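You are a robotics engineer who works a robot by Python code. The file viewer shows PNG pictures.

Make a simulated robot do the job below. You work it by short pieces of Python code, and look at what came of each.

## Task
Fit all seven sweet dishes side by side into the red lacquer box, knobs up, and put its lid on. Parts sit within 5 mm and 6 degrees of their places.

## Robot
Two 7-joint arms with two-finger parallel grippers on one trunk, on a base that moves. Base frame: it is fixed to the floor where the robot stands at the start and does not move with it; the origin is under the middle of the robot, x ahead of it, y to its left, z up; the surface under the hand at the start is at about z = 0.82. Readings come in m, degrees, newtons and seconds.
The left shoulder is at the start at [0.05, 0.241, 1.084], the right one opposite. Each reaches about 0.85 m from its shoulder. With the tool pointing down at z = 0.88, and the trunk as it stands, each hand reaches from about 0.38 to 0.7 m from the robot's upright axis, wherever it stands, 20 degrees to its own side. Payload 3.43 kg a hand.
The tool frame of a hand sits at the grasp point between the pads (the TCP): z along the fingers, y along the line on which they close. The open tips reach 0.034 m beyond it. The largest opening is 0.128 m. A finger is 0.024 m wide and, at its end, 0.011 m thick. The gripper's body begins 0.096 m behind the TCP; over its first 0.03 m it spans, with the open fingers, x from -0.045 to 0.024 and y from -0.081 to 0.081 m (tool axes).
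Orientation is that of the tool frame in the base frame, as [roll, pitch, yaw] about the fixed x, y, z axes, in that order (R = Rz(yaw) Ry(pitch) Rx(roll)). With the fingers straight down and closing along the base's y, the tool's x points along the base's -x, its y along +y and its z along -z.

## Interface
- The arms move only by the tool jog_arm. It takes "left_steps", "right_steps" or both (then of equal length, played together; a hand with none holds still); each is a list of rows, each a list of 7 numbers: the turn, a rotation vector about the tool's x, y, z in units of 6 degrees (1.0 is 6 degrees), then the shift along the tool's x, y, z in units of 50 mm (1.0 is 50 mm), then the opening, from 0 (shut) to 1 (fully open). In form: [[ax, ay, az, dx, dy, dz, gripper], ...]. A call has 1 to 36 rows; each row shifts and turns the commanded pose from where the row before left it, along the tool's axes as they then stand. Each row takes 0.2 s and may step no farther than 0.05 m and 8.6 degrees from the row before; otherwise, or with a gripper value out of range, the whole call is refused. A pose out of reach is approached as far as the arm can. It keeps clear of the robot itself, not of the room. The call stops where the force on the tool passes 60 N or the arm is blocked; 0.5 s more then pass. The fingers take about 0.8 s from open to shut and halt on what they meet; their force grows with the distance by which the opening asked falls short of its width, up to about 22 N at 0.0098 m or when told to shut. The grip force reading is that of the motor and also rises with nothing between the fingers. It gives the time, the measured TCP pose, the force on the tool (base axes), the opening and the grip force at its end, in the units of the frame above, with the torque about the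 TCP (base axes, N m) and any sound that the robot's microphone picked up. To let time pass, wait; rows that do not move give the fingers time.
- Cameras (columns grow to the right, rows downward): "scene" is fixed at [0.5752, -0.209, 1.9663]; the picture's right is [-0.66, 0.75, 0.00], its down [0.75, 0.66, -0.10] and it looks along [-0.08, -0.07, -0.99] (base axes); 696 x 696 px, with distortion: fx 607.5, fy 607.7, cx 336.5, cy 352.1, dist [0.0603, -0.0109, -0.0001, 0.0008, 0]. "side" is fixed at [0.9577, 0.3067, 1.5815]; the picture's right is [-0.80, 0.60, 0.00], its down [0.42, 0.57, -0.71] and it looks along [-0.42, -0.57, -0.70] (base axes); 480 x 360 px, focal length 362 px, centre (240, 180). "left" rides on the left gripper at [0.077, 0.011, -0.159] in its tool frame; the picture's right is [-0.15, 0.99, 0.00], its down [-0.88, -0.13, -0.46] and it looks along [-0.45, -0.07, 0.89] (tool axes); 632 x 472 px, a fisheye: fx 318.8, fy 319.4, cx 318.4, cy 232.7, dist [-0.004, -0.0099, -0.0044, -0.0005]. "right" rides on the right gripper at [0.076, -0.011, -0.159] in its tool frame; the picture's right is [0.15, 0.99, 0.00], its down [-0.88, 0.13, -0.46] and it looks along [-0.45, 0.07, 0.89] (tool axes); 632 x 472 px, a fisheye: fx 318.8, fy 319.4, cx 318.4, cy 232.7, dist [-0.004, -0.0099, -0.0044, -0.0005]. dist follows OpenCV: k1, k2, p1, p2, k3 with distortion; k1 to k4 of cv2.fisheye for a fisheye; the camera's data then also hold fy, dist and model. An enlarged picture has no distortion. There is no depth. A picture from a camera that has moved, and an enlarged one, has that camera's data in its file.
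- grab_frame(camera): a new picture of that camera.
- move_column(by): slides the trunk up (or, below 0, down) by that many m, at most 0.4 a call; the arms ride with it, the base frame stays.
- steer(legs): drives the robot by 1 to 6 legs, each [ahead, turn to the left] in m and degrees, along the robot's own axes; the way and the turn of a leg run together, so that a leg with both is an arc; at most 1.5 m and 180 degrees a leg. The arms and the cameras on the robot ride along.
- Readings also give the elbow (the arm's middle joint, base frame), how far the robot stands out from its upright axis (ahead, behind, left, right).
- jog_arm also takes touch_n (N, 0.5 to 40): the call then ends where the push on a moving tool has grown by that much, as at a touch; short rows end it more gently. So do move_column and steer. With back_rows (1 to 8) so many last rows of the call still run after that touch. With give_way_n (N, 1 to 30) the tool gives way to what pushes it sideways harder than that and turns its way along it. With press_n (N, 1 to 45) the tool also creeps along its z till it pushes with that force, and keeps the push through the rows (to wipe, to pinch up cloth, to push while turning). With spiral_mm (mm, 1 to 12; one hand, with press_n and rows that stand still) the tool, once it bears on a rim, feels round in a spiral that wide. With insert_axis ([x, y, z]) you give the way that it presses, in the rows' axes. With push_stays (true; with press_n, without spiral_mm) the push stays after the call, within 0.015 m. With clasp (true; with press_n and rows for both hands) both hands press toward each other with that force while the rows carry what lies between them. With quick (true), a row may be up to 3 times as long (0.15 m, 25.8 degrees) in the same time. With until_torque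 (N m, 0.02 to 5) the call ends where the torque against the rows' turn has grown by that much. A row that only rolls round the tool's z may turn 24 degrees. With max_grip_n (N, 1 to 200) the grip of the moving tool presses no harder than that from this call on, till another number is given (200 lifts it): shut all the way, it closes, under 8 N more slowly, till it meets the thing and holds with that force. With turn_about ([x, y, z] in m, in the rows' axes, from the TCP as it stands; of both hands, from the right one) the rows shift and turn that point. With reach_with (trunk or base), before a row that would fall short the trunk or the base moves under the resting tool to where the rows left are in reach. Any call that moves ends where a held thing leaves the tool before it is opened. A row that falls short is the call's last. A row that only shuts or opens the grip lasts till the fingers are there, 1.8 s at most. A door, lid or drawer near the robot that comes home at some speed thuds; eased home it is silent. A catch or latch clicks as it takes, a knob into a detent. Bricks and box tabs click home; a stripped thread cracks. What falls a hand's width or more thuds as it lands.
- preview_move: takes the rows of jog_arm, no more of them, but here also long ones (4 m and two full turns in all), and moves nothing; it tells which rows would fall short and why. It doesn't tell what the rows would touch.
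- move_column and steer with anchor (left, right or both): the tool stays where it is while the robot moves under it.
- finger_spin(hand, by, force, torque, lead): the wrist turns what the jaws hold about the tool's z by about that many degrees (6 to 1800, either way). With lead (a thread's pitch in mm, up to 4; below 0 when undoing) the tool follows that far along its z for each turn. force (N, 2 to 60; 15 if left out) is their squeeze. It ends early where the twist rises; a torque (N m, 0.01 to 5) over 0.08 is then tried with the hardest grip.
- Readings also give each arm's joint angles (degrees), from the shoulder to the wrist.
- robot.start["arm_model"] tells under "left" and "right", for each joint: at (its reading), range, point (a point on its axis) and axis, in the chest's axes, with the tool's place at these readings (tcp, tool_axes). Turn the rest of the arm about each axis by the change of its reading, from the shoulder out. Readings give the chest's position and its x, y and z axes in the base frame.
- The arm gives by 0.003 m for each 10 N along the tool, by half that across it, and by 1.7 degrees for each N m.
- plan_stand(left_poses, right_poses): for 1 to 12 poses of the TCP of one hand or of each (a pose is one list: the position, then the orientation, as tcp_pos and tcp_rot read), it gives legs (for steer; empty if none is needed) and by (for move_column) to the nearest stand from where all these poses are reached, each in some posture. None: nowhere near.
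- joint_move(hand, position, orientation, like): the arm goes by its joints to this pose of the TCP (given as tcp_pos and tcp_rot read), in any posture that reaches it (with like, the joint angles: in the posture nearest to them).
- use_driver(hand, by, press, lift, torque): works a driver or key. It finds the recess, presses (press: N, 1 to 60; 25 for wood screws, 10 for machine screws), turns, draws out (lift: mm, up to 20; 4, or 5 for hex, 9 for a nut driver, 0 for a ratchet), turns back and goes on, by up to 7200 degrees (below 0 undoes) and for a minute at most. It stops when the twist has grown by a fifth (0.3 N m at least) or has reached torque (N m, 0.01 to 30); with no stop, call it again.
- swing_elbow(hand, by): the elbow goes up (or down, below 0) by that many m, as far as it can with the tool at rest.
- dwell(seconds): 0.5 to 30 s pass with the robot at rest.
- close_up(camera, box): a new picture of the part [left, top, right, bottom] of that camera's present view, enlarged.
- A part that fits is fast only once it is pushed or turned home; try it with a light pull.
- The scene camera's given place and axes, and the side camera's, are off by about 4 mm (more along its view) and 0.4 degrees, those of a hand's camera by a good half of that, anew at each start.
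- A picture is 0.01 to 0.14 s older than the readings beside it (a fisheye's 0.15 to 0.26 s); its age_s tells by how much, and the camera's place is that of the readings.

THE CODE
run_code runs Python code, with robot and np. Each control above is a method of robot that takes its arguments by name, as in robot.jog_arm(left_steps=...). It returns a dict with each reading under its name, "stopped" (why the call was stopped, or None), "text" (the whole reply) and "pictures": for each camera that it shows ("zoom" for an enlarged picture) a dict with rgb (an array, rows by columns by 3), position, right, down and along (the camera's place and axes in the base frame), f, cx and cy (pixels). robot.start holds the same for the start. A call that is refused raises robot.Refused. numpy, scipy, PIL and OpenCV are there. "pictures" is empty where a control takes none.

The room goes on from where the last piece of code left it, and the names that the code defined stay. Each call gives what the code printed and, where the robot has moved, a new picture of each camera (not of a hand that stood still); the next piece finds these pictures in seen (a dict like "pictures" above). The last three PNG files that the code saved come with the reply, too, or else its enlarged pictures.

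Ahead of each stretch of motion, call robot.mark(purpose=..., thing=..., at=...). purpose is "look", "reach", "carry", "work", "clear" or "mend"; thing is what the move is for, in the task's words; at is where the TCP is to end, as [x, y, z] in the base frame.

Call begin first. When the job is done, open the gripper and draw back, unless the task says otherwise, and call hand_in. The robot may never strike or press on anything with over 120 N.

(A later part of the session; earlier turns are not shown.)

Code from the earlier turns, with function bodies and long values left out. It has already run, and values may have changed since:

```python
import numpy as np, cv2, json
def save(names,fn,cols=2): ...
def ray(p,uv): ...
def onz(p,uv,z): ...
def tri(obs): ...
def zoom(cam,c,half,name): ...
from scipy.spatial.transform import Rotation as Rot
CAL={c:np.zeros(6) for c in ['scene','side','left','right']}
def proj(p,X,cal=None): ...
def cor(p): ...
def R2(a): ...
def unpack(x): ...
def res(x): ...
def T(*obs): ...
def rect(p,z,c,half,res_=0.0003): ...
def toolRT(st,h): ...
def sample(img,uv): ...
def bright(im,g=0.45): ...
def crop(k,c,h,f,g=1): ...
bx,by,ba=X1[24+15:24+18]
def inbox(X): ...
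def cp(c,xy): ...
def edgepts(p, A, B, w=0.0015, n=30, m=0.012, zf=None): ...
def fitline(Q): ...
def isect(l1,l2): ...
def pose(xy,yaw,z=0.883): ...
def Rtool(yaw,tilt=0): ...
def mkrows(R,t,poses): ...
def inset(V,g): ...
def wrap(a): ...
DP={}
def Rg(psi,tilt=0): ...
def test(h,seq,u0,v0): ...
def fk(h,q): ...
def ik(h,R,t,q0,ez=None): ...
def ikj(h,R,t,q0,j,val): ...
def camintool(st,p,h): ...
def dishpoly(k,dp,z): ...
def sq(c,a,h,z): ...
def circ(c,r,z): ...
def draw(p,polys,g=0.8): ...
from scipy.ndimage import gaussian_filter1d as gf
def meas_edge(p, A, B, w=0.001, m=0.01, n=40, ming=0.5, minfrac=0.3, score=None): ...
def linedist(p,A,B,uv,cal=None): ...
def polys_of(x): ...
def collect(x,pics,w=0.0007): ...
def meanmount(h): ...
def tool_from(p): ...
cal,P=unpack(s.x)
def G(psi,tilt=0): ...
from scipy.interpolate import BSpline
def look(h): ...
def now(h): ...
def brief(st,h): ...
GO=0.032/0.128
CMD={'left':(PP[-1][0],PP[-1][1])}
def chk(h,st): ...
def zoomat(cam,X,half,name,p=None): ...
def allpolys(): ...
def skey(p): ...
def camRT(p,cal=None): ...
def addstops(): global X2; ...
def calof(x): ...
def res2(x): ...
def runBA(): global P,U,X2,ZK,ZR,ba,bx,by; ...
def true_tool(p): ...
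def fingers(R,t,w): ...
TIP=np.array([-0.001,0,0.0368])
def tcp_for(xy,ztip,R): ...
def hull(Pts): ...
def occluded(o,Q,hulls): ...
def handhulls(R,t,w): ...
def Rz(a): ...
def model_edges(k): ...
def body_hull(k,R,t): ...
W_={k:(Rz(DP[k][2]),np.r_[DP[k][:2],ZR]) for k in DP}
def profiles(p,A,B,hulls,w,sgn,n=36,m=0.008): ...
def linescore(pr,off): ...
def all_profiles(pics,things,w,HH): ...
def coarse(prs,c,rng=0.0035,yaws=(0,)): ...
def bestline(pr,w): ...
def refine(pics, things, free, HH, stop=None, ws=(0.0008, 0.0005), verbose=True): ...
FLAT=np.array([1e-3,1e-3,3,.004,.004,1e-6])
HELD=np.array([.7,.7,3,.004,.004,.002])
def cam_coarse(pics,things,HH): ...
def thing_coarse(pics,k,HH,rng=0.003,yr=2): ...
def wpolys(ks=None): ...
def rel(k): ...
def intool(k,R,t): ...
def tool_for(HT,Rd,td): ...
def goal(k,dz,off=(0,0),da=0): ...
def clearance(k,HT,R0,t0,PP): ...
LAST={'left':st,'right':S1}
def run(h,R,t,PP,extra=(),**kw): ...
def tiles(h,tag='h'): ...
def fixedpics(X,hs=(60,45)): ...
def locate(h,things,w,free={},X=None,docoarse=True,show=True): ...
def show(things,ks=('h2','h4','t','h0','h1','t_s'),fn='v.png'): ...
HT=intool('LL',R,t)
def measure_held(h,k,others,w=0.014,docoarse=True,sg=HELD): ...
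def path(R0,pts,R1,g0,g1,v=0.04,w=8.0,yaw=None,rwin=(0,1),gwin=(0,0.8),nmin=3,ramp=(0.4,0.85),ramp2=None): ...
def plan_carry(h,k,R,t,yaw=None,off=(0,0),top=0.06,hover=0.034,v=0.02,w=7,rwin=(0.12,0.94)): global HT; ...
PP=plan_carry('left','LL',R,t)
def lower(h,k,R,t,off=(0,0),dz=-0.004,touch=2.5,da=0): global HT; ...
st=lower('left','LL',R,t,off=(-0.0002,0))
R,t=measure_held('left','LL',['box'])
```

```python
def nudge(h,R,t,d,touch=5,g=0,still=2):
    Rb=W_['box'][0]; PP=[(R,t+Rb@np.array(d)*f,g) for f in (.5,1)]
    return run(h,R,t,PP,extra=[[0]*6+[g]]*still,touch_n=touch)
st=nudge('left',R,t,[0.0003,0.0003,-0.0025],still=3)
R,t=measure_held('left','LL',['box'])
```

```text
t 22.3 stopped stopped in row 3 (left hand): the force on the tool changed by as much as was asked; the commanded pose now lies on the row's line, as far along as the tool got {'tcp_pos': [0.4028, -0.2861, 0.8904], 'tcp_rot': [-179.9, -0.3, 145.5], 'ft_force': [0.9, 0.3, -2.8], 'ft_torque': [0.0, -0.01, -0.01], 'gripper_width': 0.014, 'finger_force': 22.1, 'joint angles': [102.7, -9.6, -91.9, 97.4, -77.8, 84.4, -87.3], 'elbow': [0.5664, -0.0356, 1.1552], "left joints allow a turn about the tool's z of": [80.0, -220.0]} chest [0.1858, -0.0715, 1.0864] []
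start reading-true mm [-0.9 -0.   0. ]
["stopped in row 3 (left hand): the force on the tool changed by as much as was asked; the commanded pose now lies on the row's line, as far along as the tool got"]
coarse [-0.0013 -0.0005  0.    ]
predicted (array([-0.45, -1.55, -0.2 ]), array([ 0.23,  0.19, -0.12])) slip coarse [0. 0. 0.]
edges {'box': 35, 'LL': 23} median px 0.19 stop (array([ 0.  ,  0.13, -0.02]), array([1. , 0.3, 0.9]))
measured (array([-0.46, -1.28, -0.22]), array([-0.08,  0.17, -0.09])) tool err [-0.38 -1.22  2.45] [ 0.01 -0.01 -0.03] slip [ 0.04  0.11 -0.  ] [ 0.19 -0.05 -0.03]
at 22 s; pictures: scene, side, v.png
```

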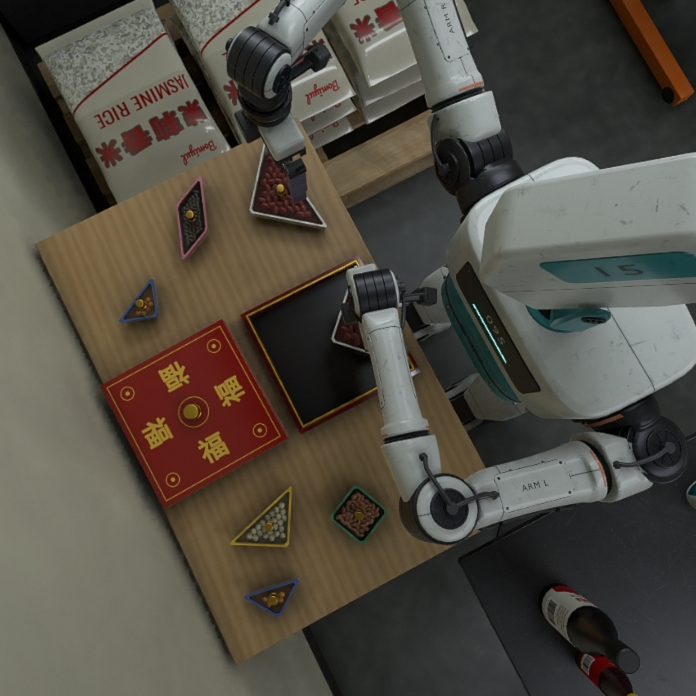

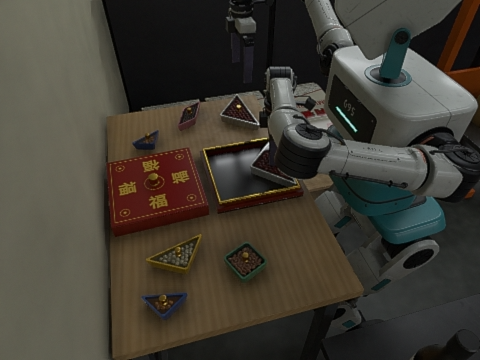

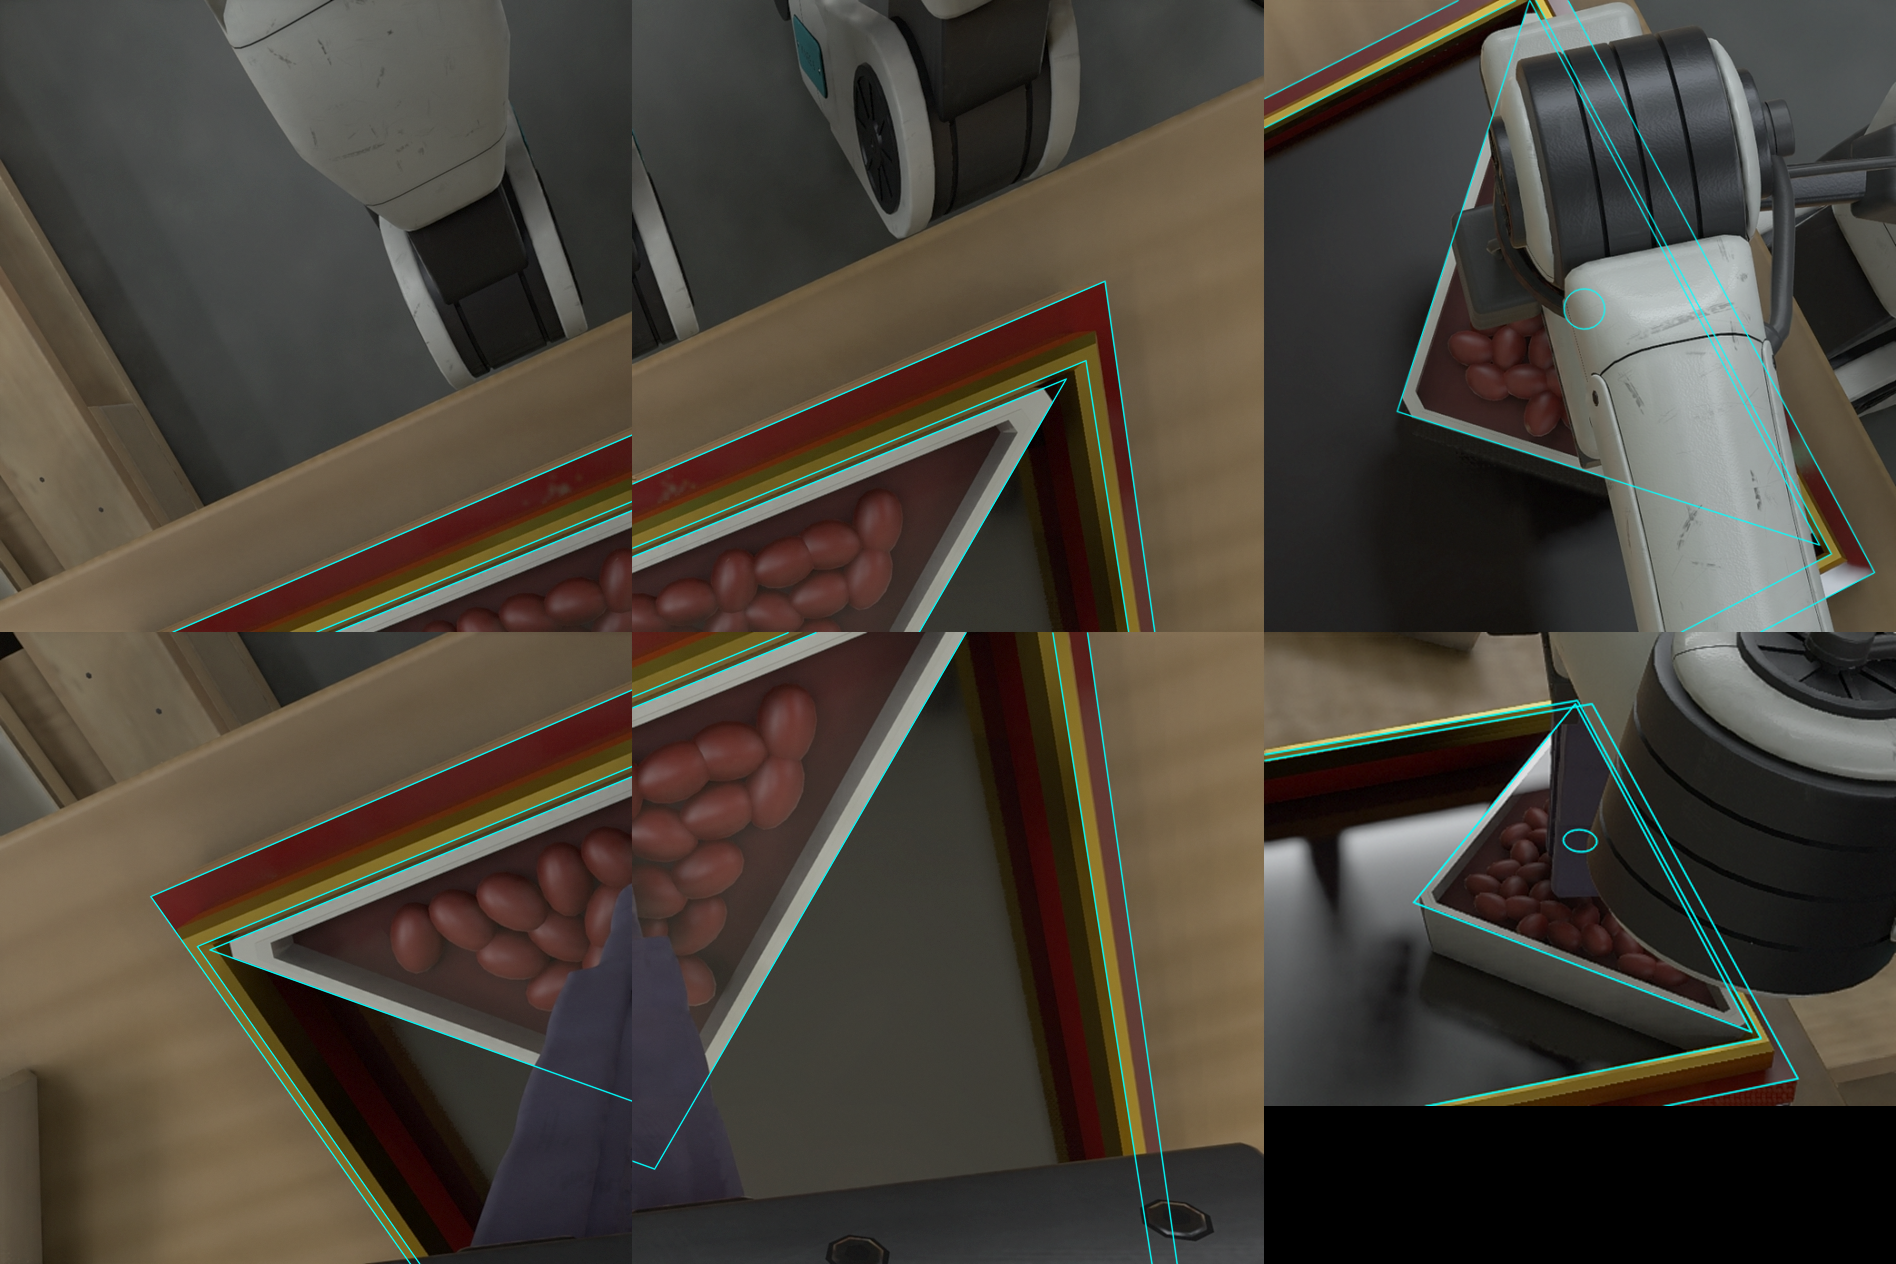

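```python
ZB=-0.001
GR=0.028/0.128
def plan_reach(h,k,R,t,Rg_,ztip=0.009,yaw=None,top=0.05,g0=GR,g1=GO,tip=None):
    tg=np.r_[W_[k][1][:2],W_[k][1][2]+ztip]-Rg_@(TIP if tip is None else tip); zt=max(t[2]+top,tg[2]+0.02)
    PP=path(R,[t,t+[0,0,0.022],np.r_[t[:2],zt],np.r_[tg[:2],zt],tg+[0,0,0.012],tg],Rg_,g0,g1,v=0.038,yaw=yaw,rwin=(0.08,0.92),ramp=(0.3,0.7),ramp2=(0.2,0.45,0.75))
    print(len(PP),robot.preview_move(**{h+'_steps':mkrows(R,t,PP[-34:]+[(Rg_,tg+[0,0,-ztip],g1),(Rg_,tg+[0,0,0.06-ztip],g1)])})['text']); return PP
Rb=W_['box'][0]; t1=t+Rb@[0,0.0011,-0.0002]; t2=t1+[0,0,-0.0012]
Rg_=G(30,0); PP=plan_reach('left','MT',R,t2,Rg_)
st=run('left',R,t,[(R,t1,0),(R,t2,0)],extra=[[0]*7]*2)
R,t=measure_held('left','LL',['box'])
```

```text
16 every row is in reach
t 23.2 stopped None {'tcp_pos': [0.4028, -0.2851, 0.8902], 'tcp_rot': [-179.8, -0.2, 145.6], 'ft_force': [-0.3, 1.9, 2.0], 'mean force': [-0.03, 0.52, 2.52], 'ft_torque': [0.0, -0.15, -0.07], 'gripper_width': 0.014, 'finger_force': 21.9, 'joint angles': [102.6, -9.4, -91.9, 97.7, -77.8, 84.3, -87.2], 'elbow': [0.5704, -0.0353, 1.1488], "left joints allow a turn about the tool's z of": [80.0, -220.0]} chest [0.1857, -0.0714, 1.0865] []
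start reading-true mm [-0.6 -0.2 -0.3]
coarse [-0.0003  0.0001  0.    ]
predicted (array([-1.03, -1.21,  1.86]), array([ 0.05,  0.08, -0.11])) slip coarse [0. 0. 0.]
edges {'box': 34, 'LL': 23} median px 0.28 stop (array([-0.12, -0.22, -0.09]), array([ 1.1, -0.1, -0.2]))
measured (array([-0.98, -0.35,  1.22]), array([-0.65,  0.55, -0.06])) tool err [-0.69 -0.09  3.23] [-0.32  0.04  0.01] slip [0.09 0.49 0.39] [ 0.54  0.32 -0.06]
at 23 s; pictures: scene, side, v.png
```

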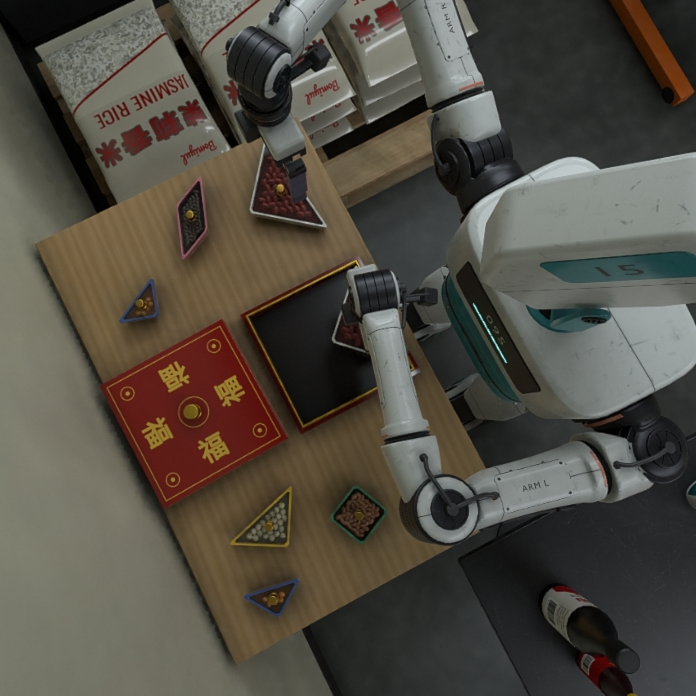

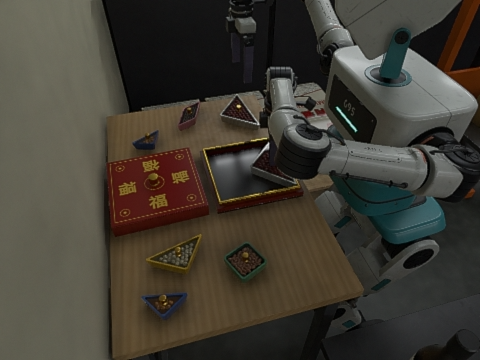

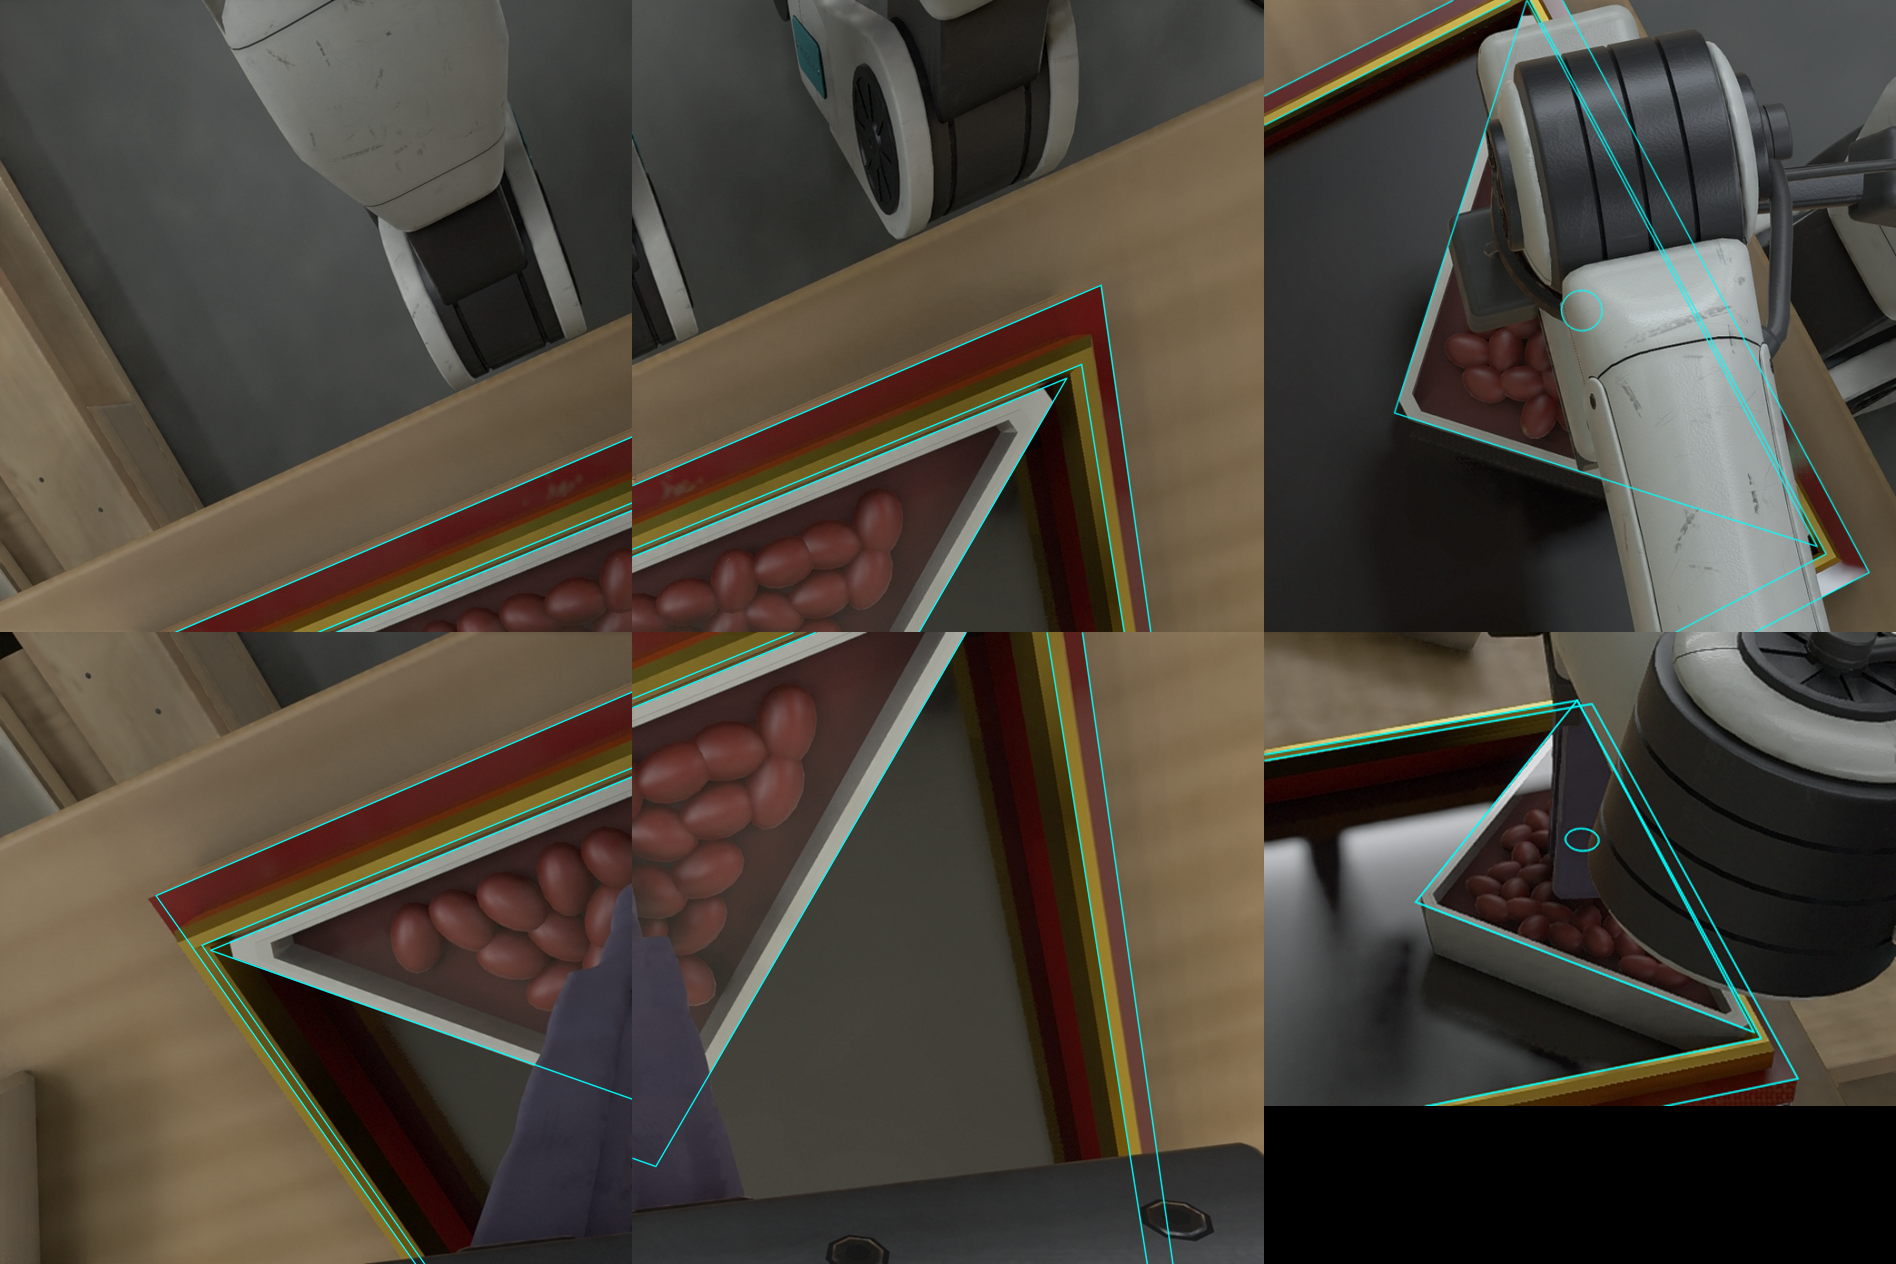

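```python
def coarse(prs,c,rng=0.0035,yaws=(0,),ret=False):
    g=np.arange(-rng,rng+1e-9,0.0002); Gd=np.array([(x,y,a) for x in g for y in g for a in yaws]); S=np.zeros(len(Gd))
    for pr in prs:
        q=dict(pr,D=gf(pr['D'],5,axis=1)); Q=pr['A']+pr['ts'][:,None]*pr['d']-c; lever=-Q[:,1]*pr['n'][0]+Q[:,0]*pr['n'][1]
        S+=np.sqrt(linescore(q,(Gd[:,:2]@pr['n'][:2])[:,None]+np.radians(Gd[:,2:3])*lever))*np.sqrt(pr['len'])
    return (Gd[S.argmax()],S.max()) if ret else Gd[S.argmax()]
def cam_coarse(pics,things,HH):
    k=skey(pics[0]); camRT(pics[0]); Rc=pics[0]['_R']; best=(-1,)
    for dz in np.arange(-0.003,0.0031,0.00075):
        CAL[k]=np.r_[0,0,0,Rc.T@[0,0,dz]]
        d,sc=coarse(all_profiles(pics,things,0.0055,HH),np.zeros(3),ret=True)
        if sc>best[0]: best=(sc,np.r_[-d[:2],dz])
    CAL[k]=np.r_[0,0,0,Rc.T@best[1]]; return best[1]
R,t=measure_held('left','LL',['box'])
ZB=-0.0003
def settle(k): a=rel(k)[1][2]; W_[k]=(Rz(ba+a),np.r_[W_[k][1][:2],W_['box'][1][2]+ZB])
settle('LL')
NAME={'LL':'large white triangular sweet dish (left)','LR':'large white triangular sweet dish (right)','MT':'yellow triangular sweet dish','SQ':'green square sweet dish','PA':'pink parallelogram sweet dish','SL':'small blue triangular sweet dish (left)','SR':'small blue triangular sweet dish (right)','lid':'lid of the red lacquer box'}
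def release(h,k,t,g=GR):
    robot.mark(purpose='clear',thing=NAME[k],at=t.tolist())
    st=robot.jog_arm(**{h+'_steps':[[0]*6+[g]]}); LAST['left']=LAST['right']=st; print('opened',st[h+'_gripper_width'],st[h+'_ft_force'],st['stopped']); return st
release('left','LL',t)
t=t-[0,0,0.0007]
Rg_=G(30,0); PP=plan_reach('left','MT',R,t,Rg_)
robot.mark(purpose='reach',thing=NAME['MT'],at=(PP[-1][1]-[0,0,.008]).tolist())
st=run('left',R,t,PP)
def survey(ks,HH=(),boxfree=True):
    c=W_['box'][1]; Rb=W_['box'][0]
    pics=[zoomat('scene',c+Rb@[a,b,0],58,'b%d'%i) for i,(a,b) in enumerate([(-.05,-.05),(-.05,.05),(.05,.05),(.05,-.05)])]+[zoomat('side',c+Rb@[a,0,0],42,'bs%d'%i) for i,a in enumerate((-.05,.05))]
    refine(pics,['box']+ks,{k:FLAT*np.array([1,1,.3,.3,.3,1]) for k in ks+(['box'] if boxfree else [])},HH,ws=(0.0007,0.0004))
    print('box moved',((W_['box'][1][:2]-[bx,by])*1000).round(2),{k:(rel(k)[0][:2],rel(k)[1][2]) for k in ks})
    zoomat('scene',c,95,'ball'); zoomat('side',c,60,'ball_s'); show(['box']+ks,['ball','ball_s'],'s.png')
R,t=locate('left',['MT','SQ','SL'],0.032); survey(['LL'])
```

```text
coarse [ 0.0007  0.0003 -0.0015]
predicted (array([-0.73, -0.52, -0.2 ]), array([ 0.25,  0.17, -0.09])) slip coarse [0. 0. 0.]
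edges {'box': 36, 'LL': 22} median px 0.2 stop (array([0.08, 0.06, 0.02]), array([ 0.5, -0.1,  1.5]))
measured (array([-0.77, -0.44, -0.14]), array([0.38, 0.31, 0.07])) tool err [-0.31 -0.    1.39] [ 0.03 -0.01  0.04] slip [ 0.03 -0.05 -0.1 ] [-0.19  0.18 -0.16]
opened 0.0283 [-0.3, 0.0, 0.5] None
16 every row is in reach
t 28.0 stopped None {'tcp_pos': [0.7888, -0.1762, 0.8901], 'tcp_rot': [-179.9, -0.1, -171.0], 'ft_force': [-0.5, 0.3, 0.6], 'ft_torque': [-0.01, 0.01, -0.01], 'gripper_width': 0.0309, 'finger_force': 0.1, 'joint angles': [97.2, 13.1, -96.8, 52.6, -81.2, 90.2, -111.0], 'elbow': [0.6235, 0.0739, 1.1246], "left joints allow a turn about the tool's z of": [60.0, -290.0]} chest [0.1858, -0.0714, 1.0868] []
start reading-true mm [-0.6 -0.2  0.3]
coarse [ 0.0005 -0.0003  0.0015]
edges {'MT': 25, 'SQ': 8, 'SL': 4} median px 0.21 stop (array([-0.  ,  0.09,  0.08]), array([-0.9,  1.2, -1.3]))
tool err [ 0.32 -0.66  2.66] [0.09 0.09 0.02] MT in tool [-0.0008  0.0006  0.0485]
edges {'box': 29, 'LL': 26} median px 0.18 stop 
box moved [-0.02 -0.11] {'LL': (array([-0.84, -0.06]), np.float64(-0.03))}
at 28 s; pictures: scene, left, side, s.png
```

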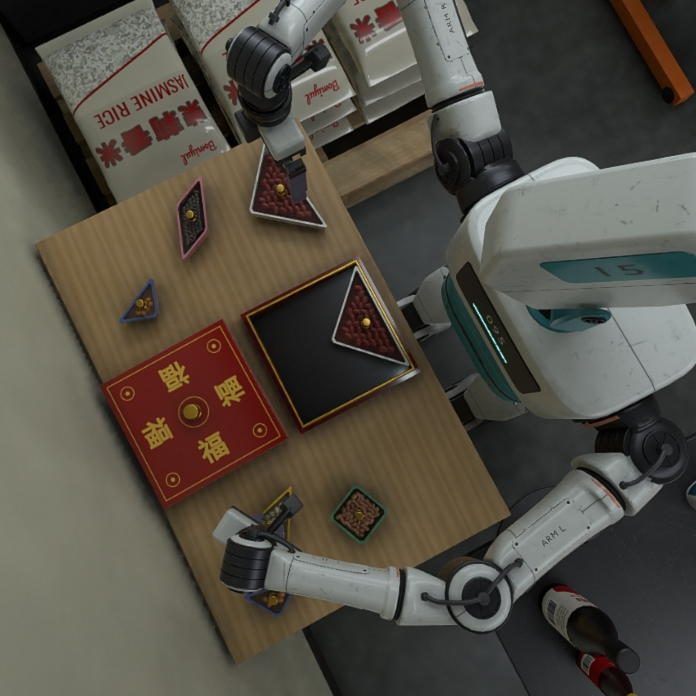

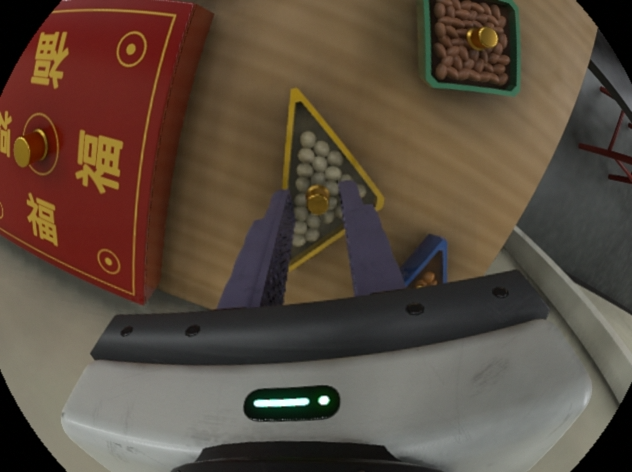

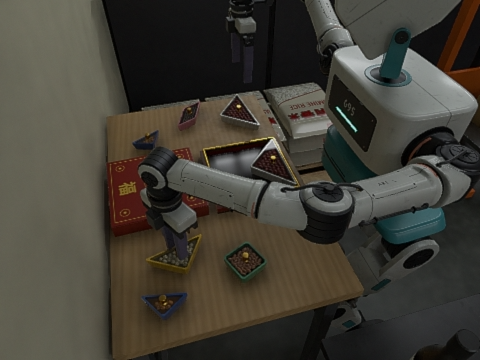

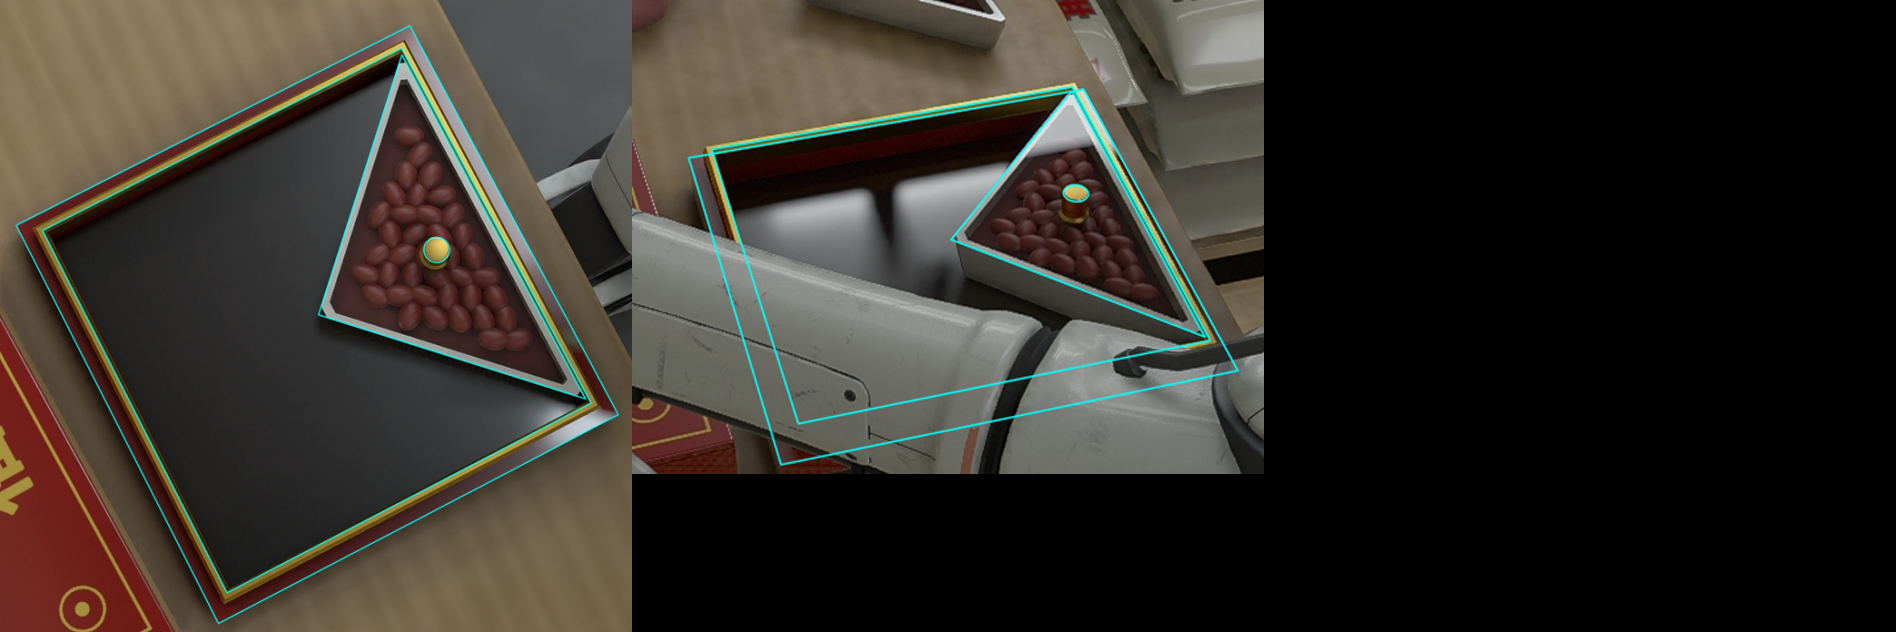

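```python
def grasp(h,k,R,t,Rg_,others,ztip=0.0013,tip=None,g=GO,w=0.014):
    tg=np.r_[W_[k][1][:2],W_[k][1][2]+ztip]-Rg_@(TIP if tip is None else tip)
    robot.mark(purpose='reach',thing=NAME[k],at=tg.tolist())
    PP=path(R,[t,np.r_[tg[:2],(t[2]+tg[2])/2],tg],Rg_,g,g,v=0.005,ramp=(0.9,),ramp2=(0.5,),nmin=2)
    st=run(h,R,t,PP,touch_n=3)
    st=robot.jog_arm(**{h+'_steps':[[0]*7]*2}); brief(st,h); LAST['left']=LAST['right']=st
    R,t=locate(h,[k]+others,w,free={k:FLAT},show=False); zoom(h,(316,200),30,'k'); show([k]+others,('k','t','t_s'))
    print('moved',((W_[k][1][:2]-(DP[k][:2] if k in DP else P['lK'][:2]))*1000).round(2),'tips over cover',round(1000*((t+R@TIP)[2]-W_[k][1][2]),1))
    return R,t
R,t=grasp('left','MT',R,t,Rg_,['SQ','SL'])
PP=plan_carry('left','MT',R,t,top=0.066)
```

```text
t 29.3 stopped stopped in row 3 (left hand): the force on the tool changed by as much as was asked; the commanded pose now lies on the row's line, as far along as the tool got {'tcp_pos': [0.7861, -0.1755, 0.8823], 'tcp_rot': [-179.9, -0.1, -171.0], 'ft_force': [0.1, 0.6, 0.3], 'ft_torque': [0.01, 0.01, -0.02], 'gripper_width': 0.0309, 'finger_force': 0.4, 'joint angles': [96.5, 13.5, -97.0, 53.4, -81.5, 89.4, -110.5], 'elbow': [0.6229, 0.0737, 1.1193], "left joints allow a turn about the tool's z of": [60.0, -280.0]} chest [0.1857, -0.0714, 1.0867] []
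start reading-true mm [ 0.2 -0.2 -3.4]
["stopped in row 3 (left hand): the force on the tool changed by as much as was asked; the commanded pose now lies on the row's line, as far along as the tool got"]
t 30.2 stopped None {'tcp_pos': [0.7861, -0.1756, 0.8825], 'tcp_rot': [-180.0, -0.1, -171.1], 'ft_force': [0.6, -0.7, 1.2], 'mean force': [0.19, -0.24, 0.49], 'ft_torque': [0.03, -0.01, -0.01], 'gripper_width': 0.014, 'finger_force': 21.8, 'joint angles': [96.5, 13.4, -97.0, 53.3, -81.5, 89.5, -110.5], 'elbow': [0.6204, 0.0768, 1.1157], "left joints allow a turn about the tool's z of": [60.0, -280.0]} chest [0.1857, -0.0715, 1.0868] []
coarse [ 0.0017  0.0001 -0.0008]
edges {'MT': 24, 'SQ': 8, 'SL': 4} median px 0.28 stop (array([0.02, 0.11, 0.04]), array([-0.4,  1.2,  1.8]))
tool err [-0.71 -0.29 -0.53] [ 0.1   0.02 -0.01] MT in tool [-0.0018 -0.0001  0.0376]
moved [ 0.05 -0.25] tips over cover 0.8
20 rows; clearance [53, 52, 51, 50, 47, 44, 43, 44, 34, 34, 35, 35, 35, 34, 32, 29, 24, 21, 12, 8] every row is in reach
at 30 s; pictures: scene, left, side, v.png
```

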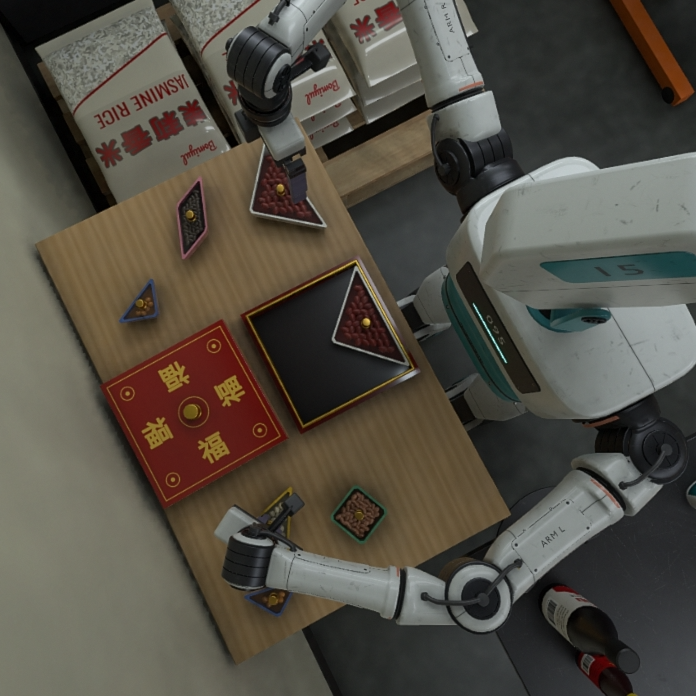

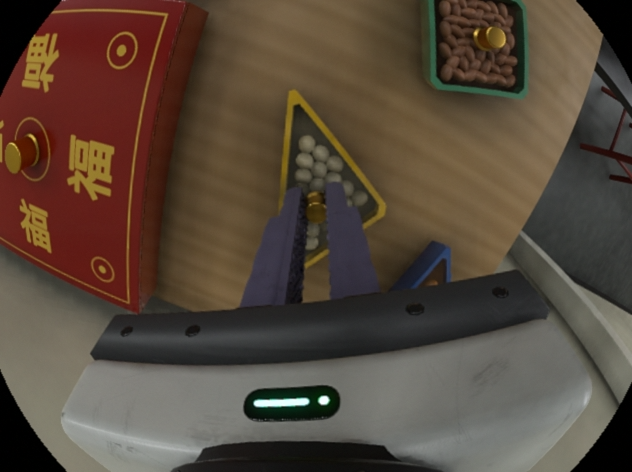

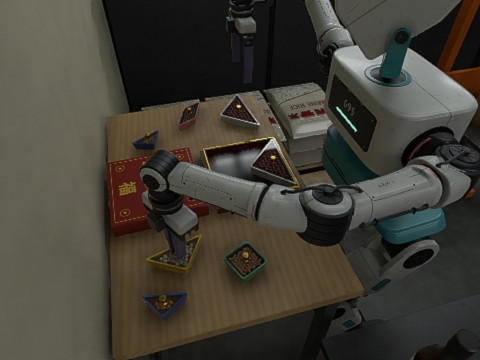

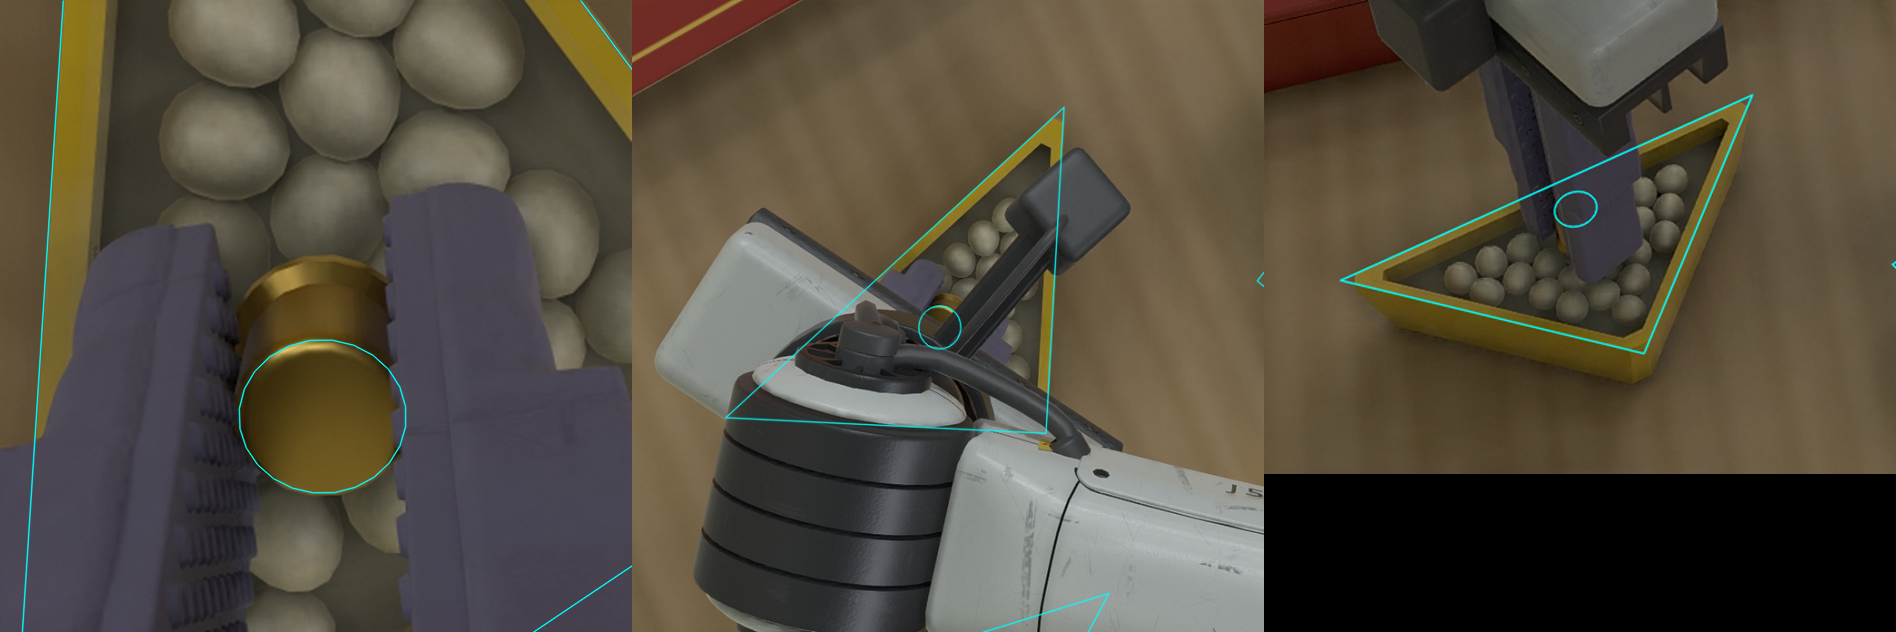

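```python
INBOX=['LL']
def carry(h,k,R,t,PP):
    robot.mark(purpose='carry',thing=NAME[k],at=tool_for(HT,*goal(k,ZB))[1].tolist())
    st=run(h,R,t,PP)
    if st['stopped']: raise RuntimeError(st['stopped'])
    return measure_held(h,k,['box']+INBOX)
R,t=carry('left','MT',R,t,PP)
```

```text
t 34.6 stopped None {'tcp_pos': [0.5667, -0.267, 0.9239], 'tcp_rot': [-179.8, 0.1, 129.2], 'ft_force': [0.6, -0.5, -0.8], 'ft_torque': [-0.02, 0.01, 0.0], 'gripper_width': 0.014, 'finger_force': 22.2, 'joint angles': [100.6, 4.6, -89.4, 84.4, -79.5, 92.4, -129.8], 'elbow': [0.6069, 0.0298, 1.144], "left joints allow a turn about the tool's z of": [40.0, -330.0]} chest [0.1859, -0.0714, 1.0868] []
start reading-true mm [-1.5  0.  -0.1]
coarse [0.0013 0.0007 0.0015]
predicted (array([ 0.42,  1.91, 35.71]), array([-0.13,  0.04, -0.22])) slip coarse [0. 0. 0.]
edges {'box': 28, 'LL': 17, 'MT': 21} median px 0.29 stop (array([-0.  , -0.02,  0.08]), array([ 1.7,  1.2, -1.7]))
measured (array([ 0.54,  1.99, 35.81]), array([ 0.05,  0.51, -0.13])) tool err [1.24 1.65 1.65] [-0.09  0.13 -0.22] slip [ 0.01  0.09 -0.17] [ 0.06  0.45 -0.1 ]
at 35 s; pictures: scene, left, side, v.png
```

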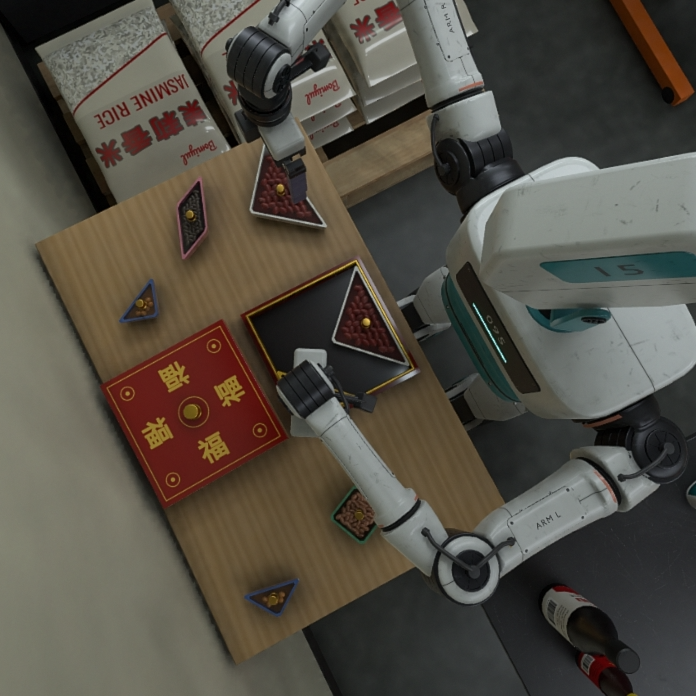

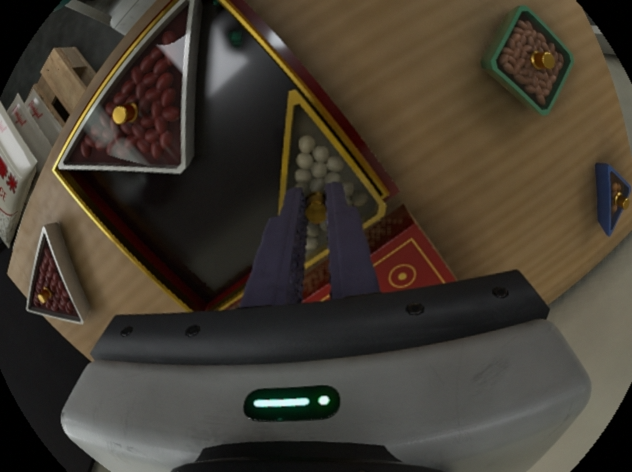

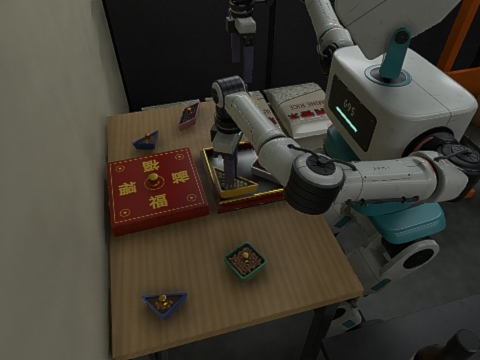

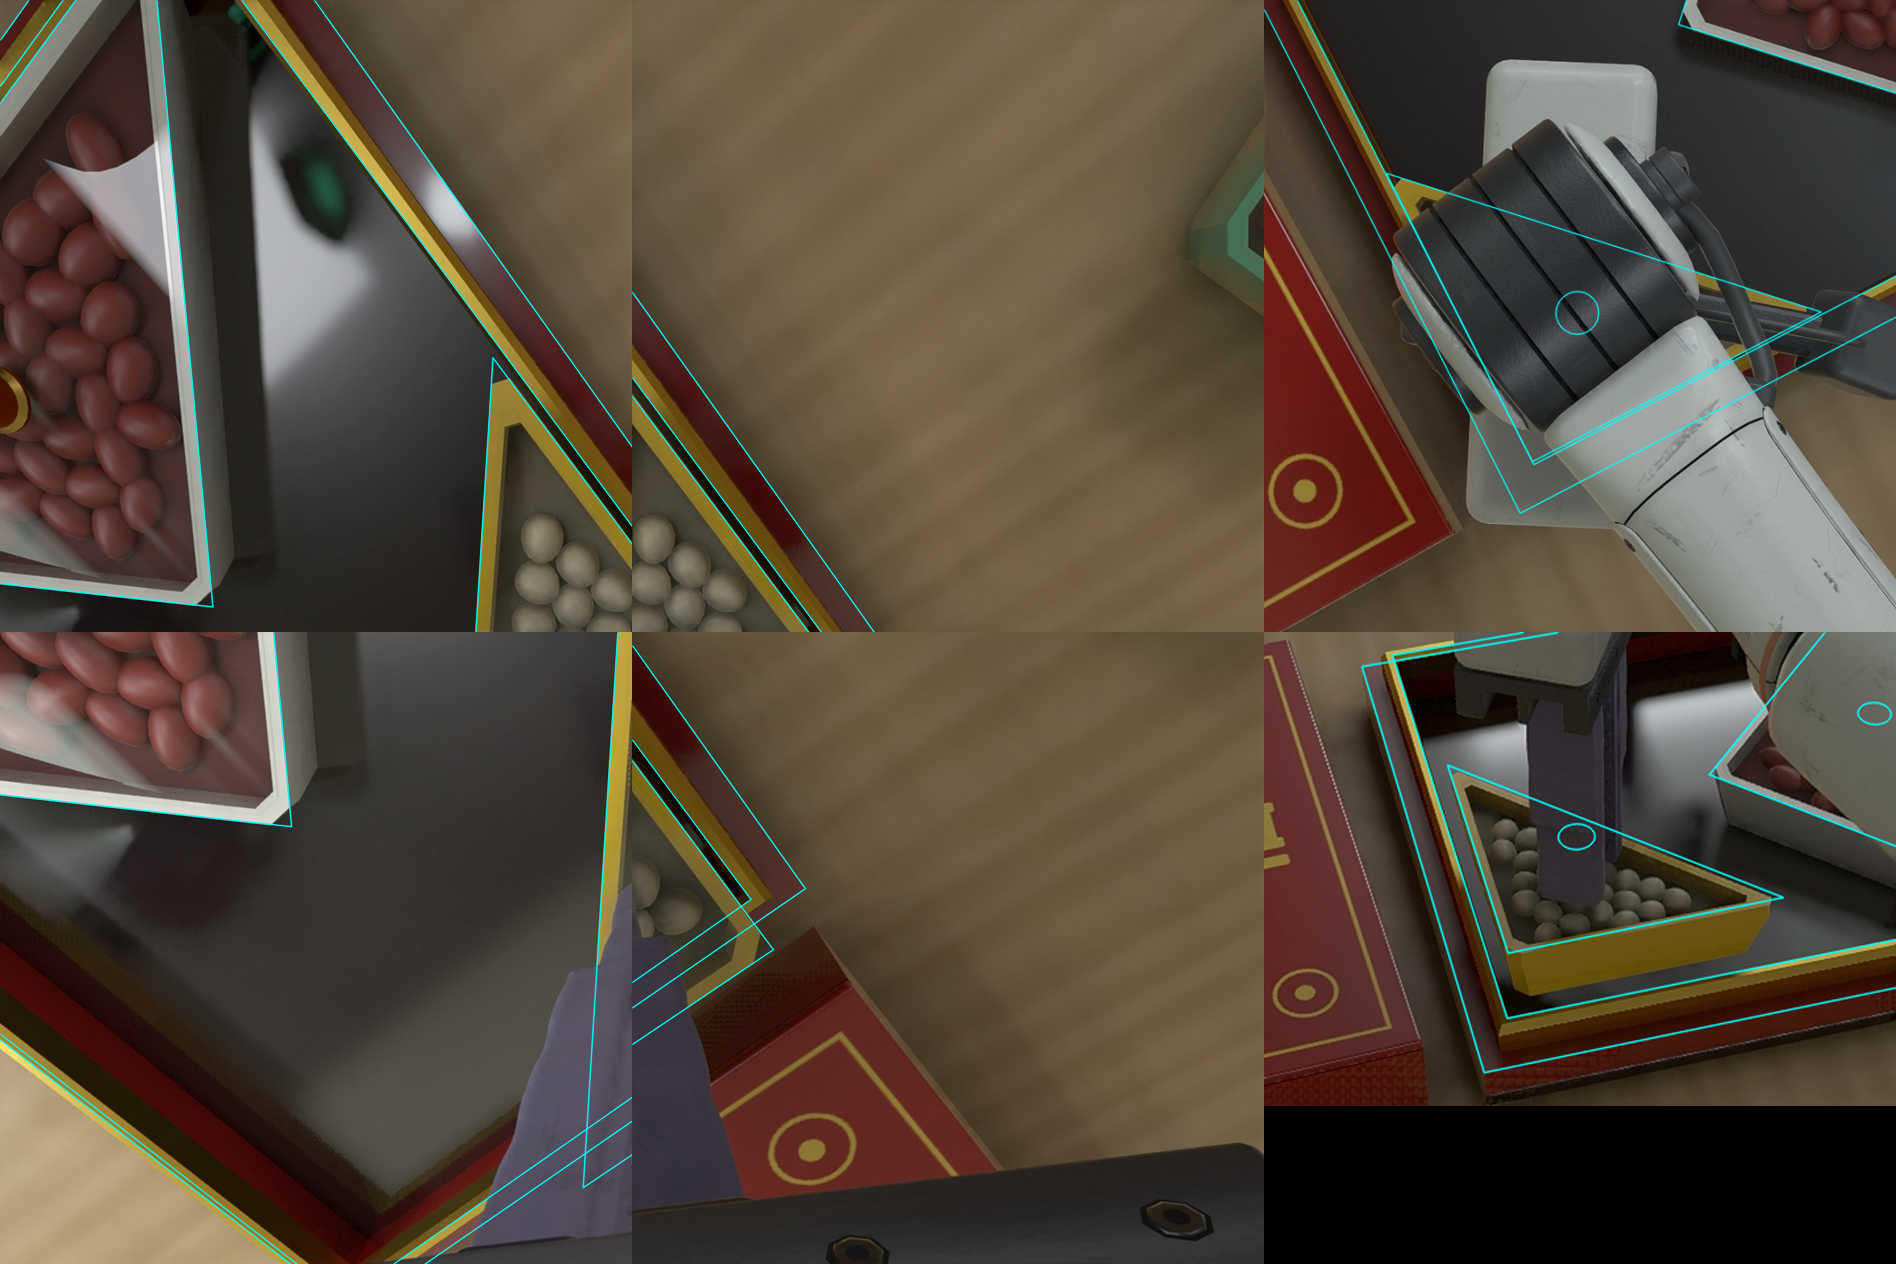

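```python
HELD[:2]=0.25
def lower(h,k,R,t,off=(0,0),dz=-0.0009,touch=6,da=0):
    global HT
    HT=intool(k,R,t); Rd,td=goal(k,dz,off,da)
    e=Rot.from_matrix(Rd@W_[k][0].T).as_rotvec(degrees=True)
    Rd=Rot.from_rotvec(e*np.array([.5,.5,1]),degrees=True).as_matrix()@W_[k][0]
    R1,t1=tool_for(HT,Rd,td)
    PP=path(R,[t,np.r_[t1[:2],t[2]-0.005],np.r_[t1[:2],t[2]-0.015],t1],R1,0,0,v=0.005,rwin=(0,0.3),ramp=(0.6,),ramp2=(0.3,0.5,0.75))
    return run(h,R,t,PP,touch_n=touch,extra=[[0]*7]*2)
st=lower('left','MT',R,t,off=(0.0003,0.0003))
R,t=measure_held('left','MT',['box']+INBOX)
```

```text
t 37.5 stopped stopped in row 12 (left hand): the force on the tool changed by as much as was asked; the commanded pose now lies on the row's line, as far along as the tool got {'tcp_pos': [0.5665, -0.2689, 0.8901], 'tcp_rot': [-180.0, 0.2, 129.2], 'ft_force': [0.5, 0.1, -0.7], 'mean force': [0.04, -0.37, 4.2], 'ft_torque': [0.03, 0.02, -0.02], 'gripper_width': 0.014, 'finger_force': 22.0, 'joint angles': [98.4, 4.3, -92.7, 85.5, -81.7, 88.4, -128.9], 'elbow': [0.6076, 0.0273, 1.1328], "left joints allow a turn about the tool's z of": [40.0, -320.0]} chest [0.1857, -0.0714, 1.0869] []
start reading-true mm [-2.  -0.3 -2.3]
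["stopped in row 12 (left hand): the force on the tool changed by as much as was asked; the commanded pose now lies on the row's line, as far along as the tool got"]
coarse [ 0.0015  0.0011 -0.    ]
predicted (array([-0.07, -1.46,  0.01]), array([-0.2 ,  0.24, -0.  ])) slip coarse [ 0.     -0.0002  0.    ]
edges {'box': 31, 'LL': 17, 'MT': 24} median px 0.2 stop (array([-0.05, -0.13,  0.  ]), array([ 2.2, -0.5,  0.6]))
measured (array([-0.11, -1.64, -0.06]), array([-0.08,  0.33, -0.11])) tool err [-0.97 -1.36  0.96] [-0.22  0.04 -0.  ] slip [-0.07 -0.16  0.12] [-0.05  0.16  0.11]
at 37 s; pictures: scene, left, side, v.png
```

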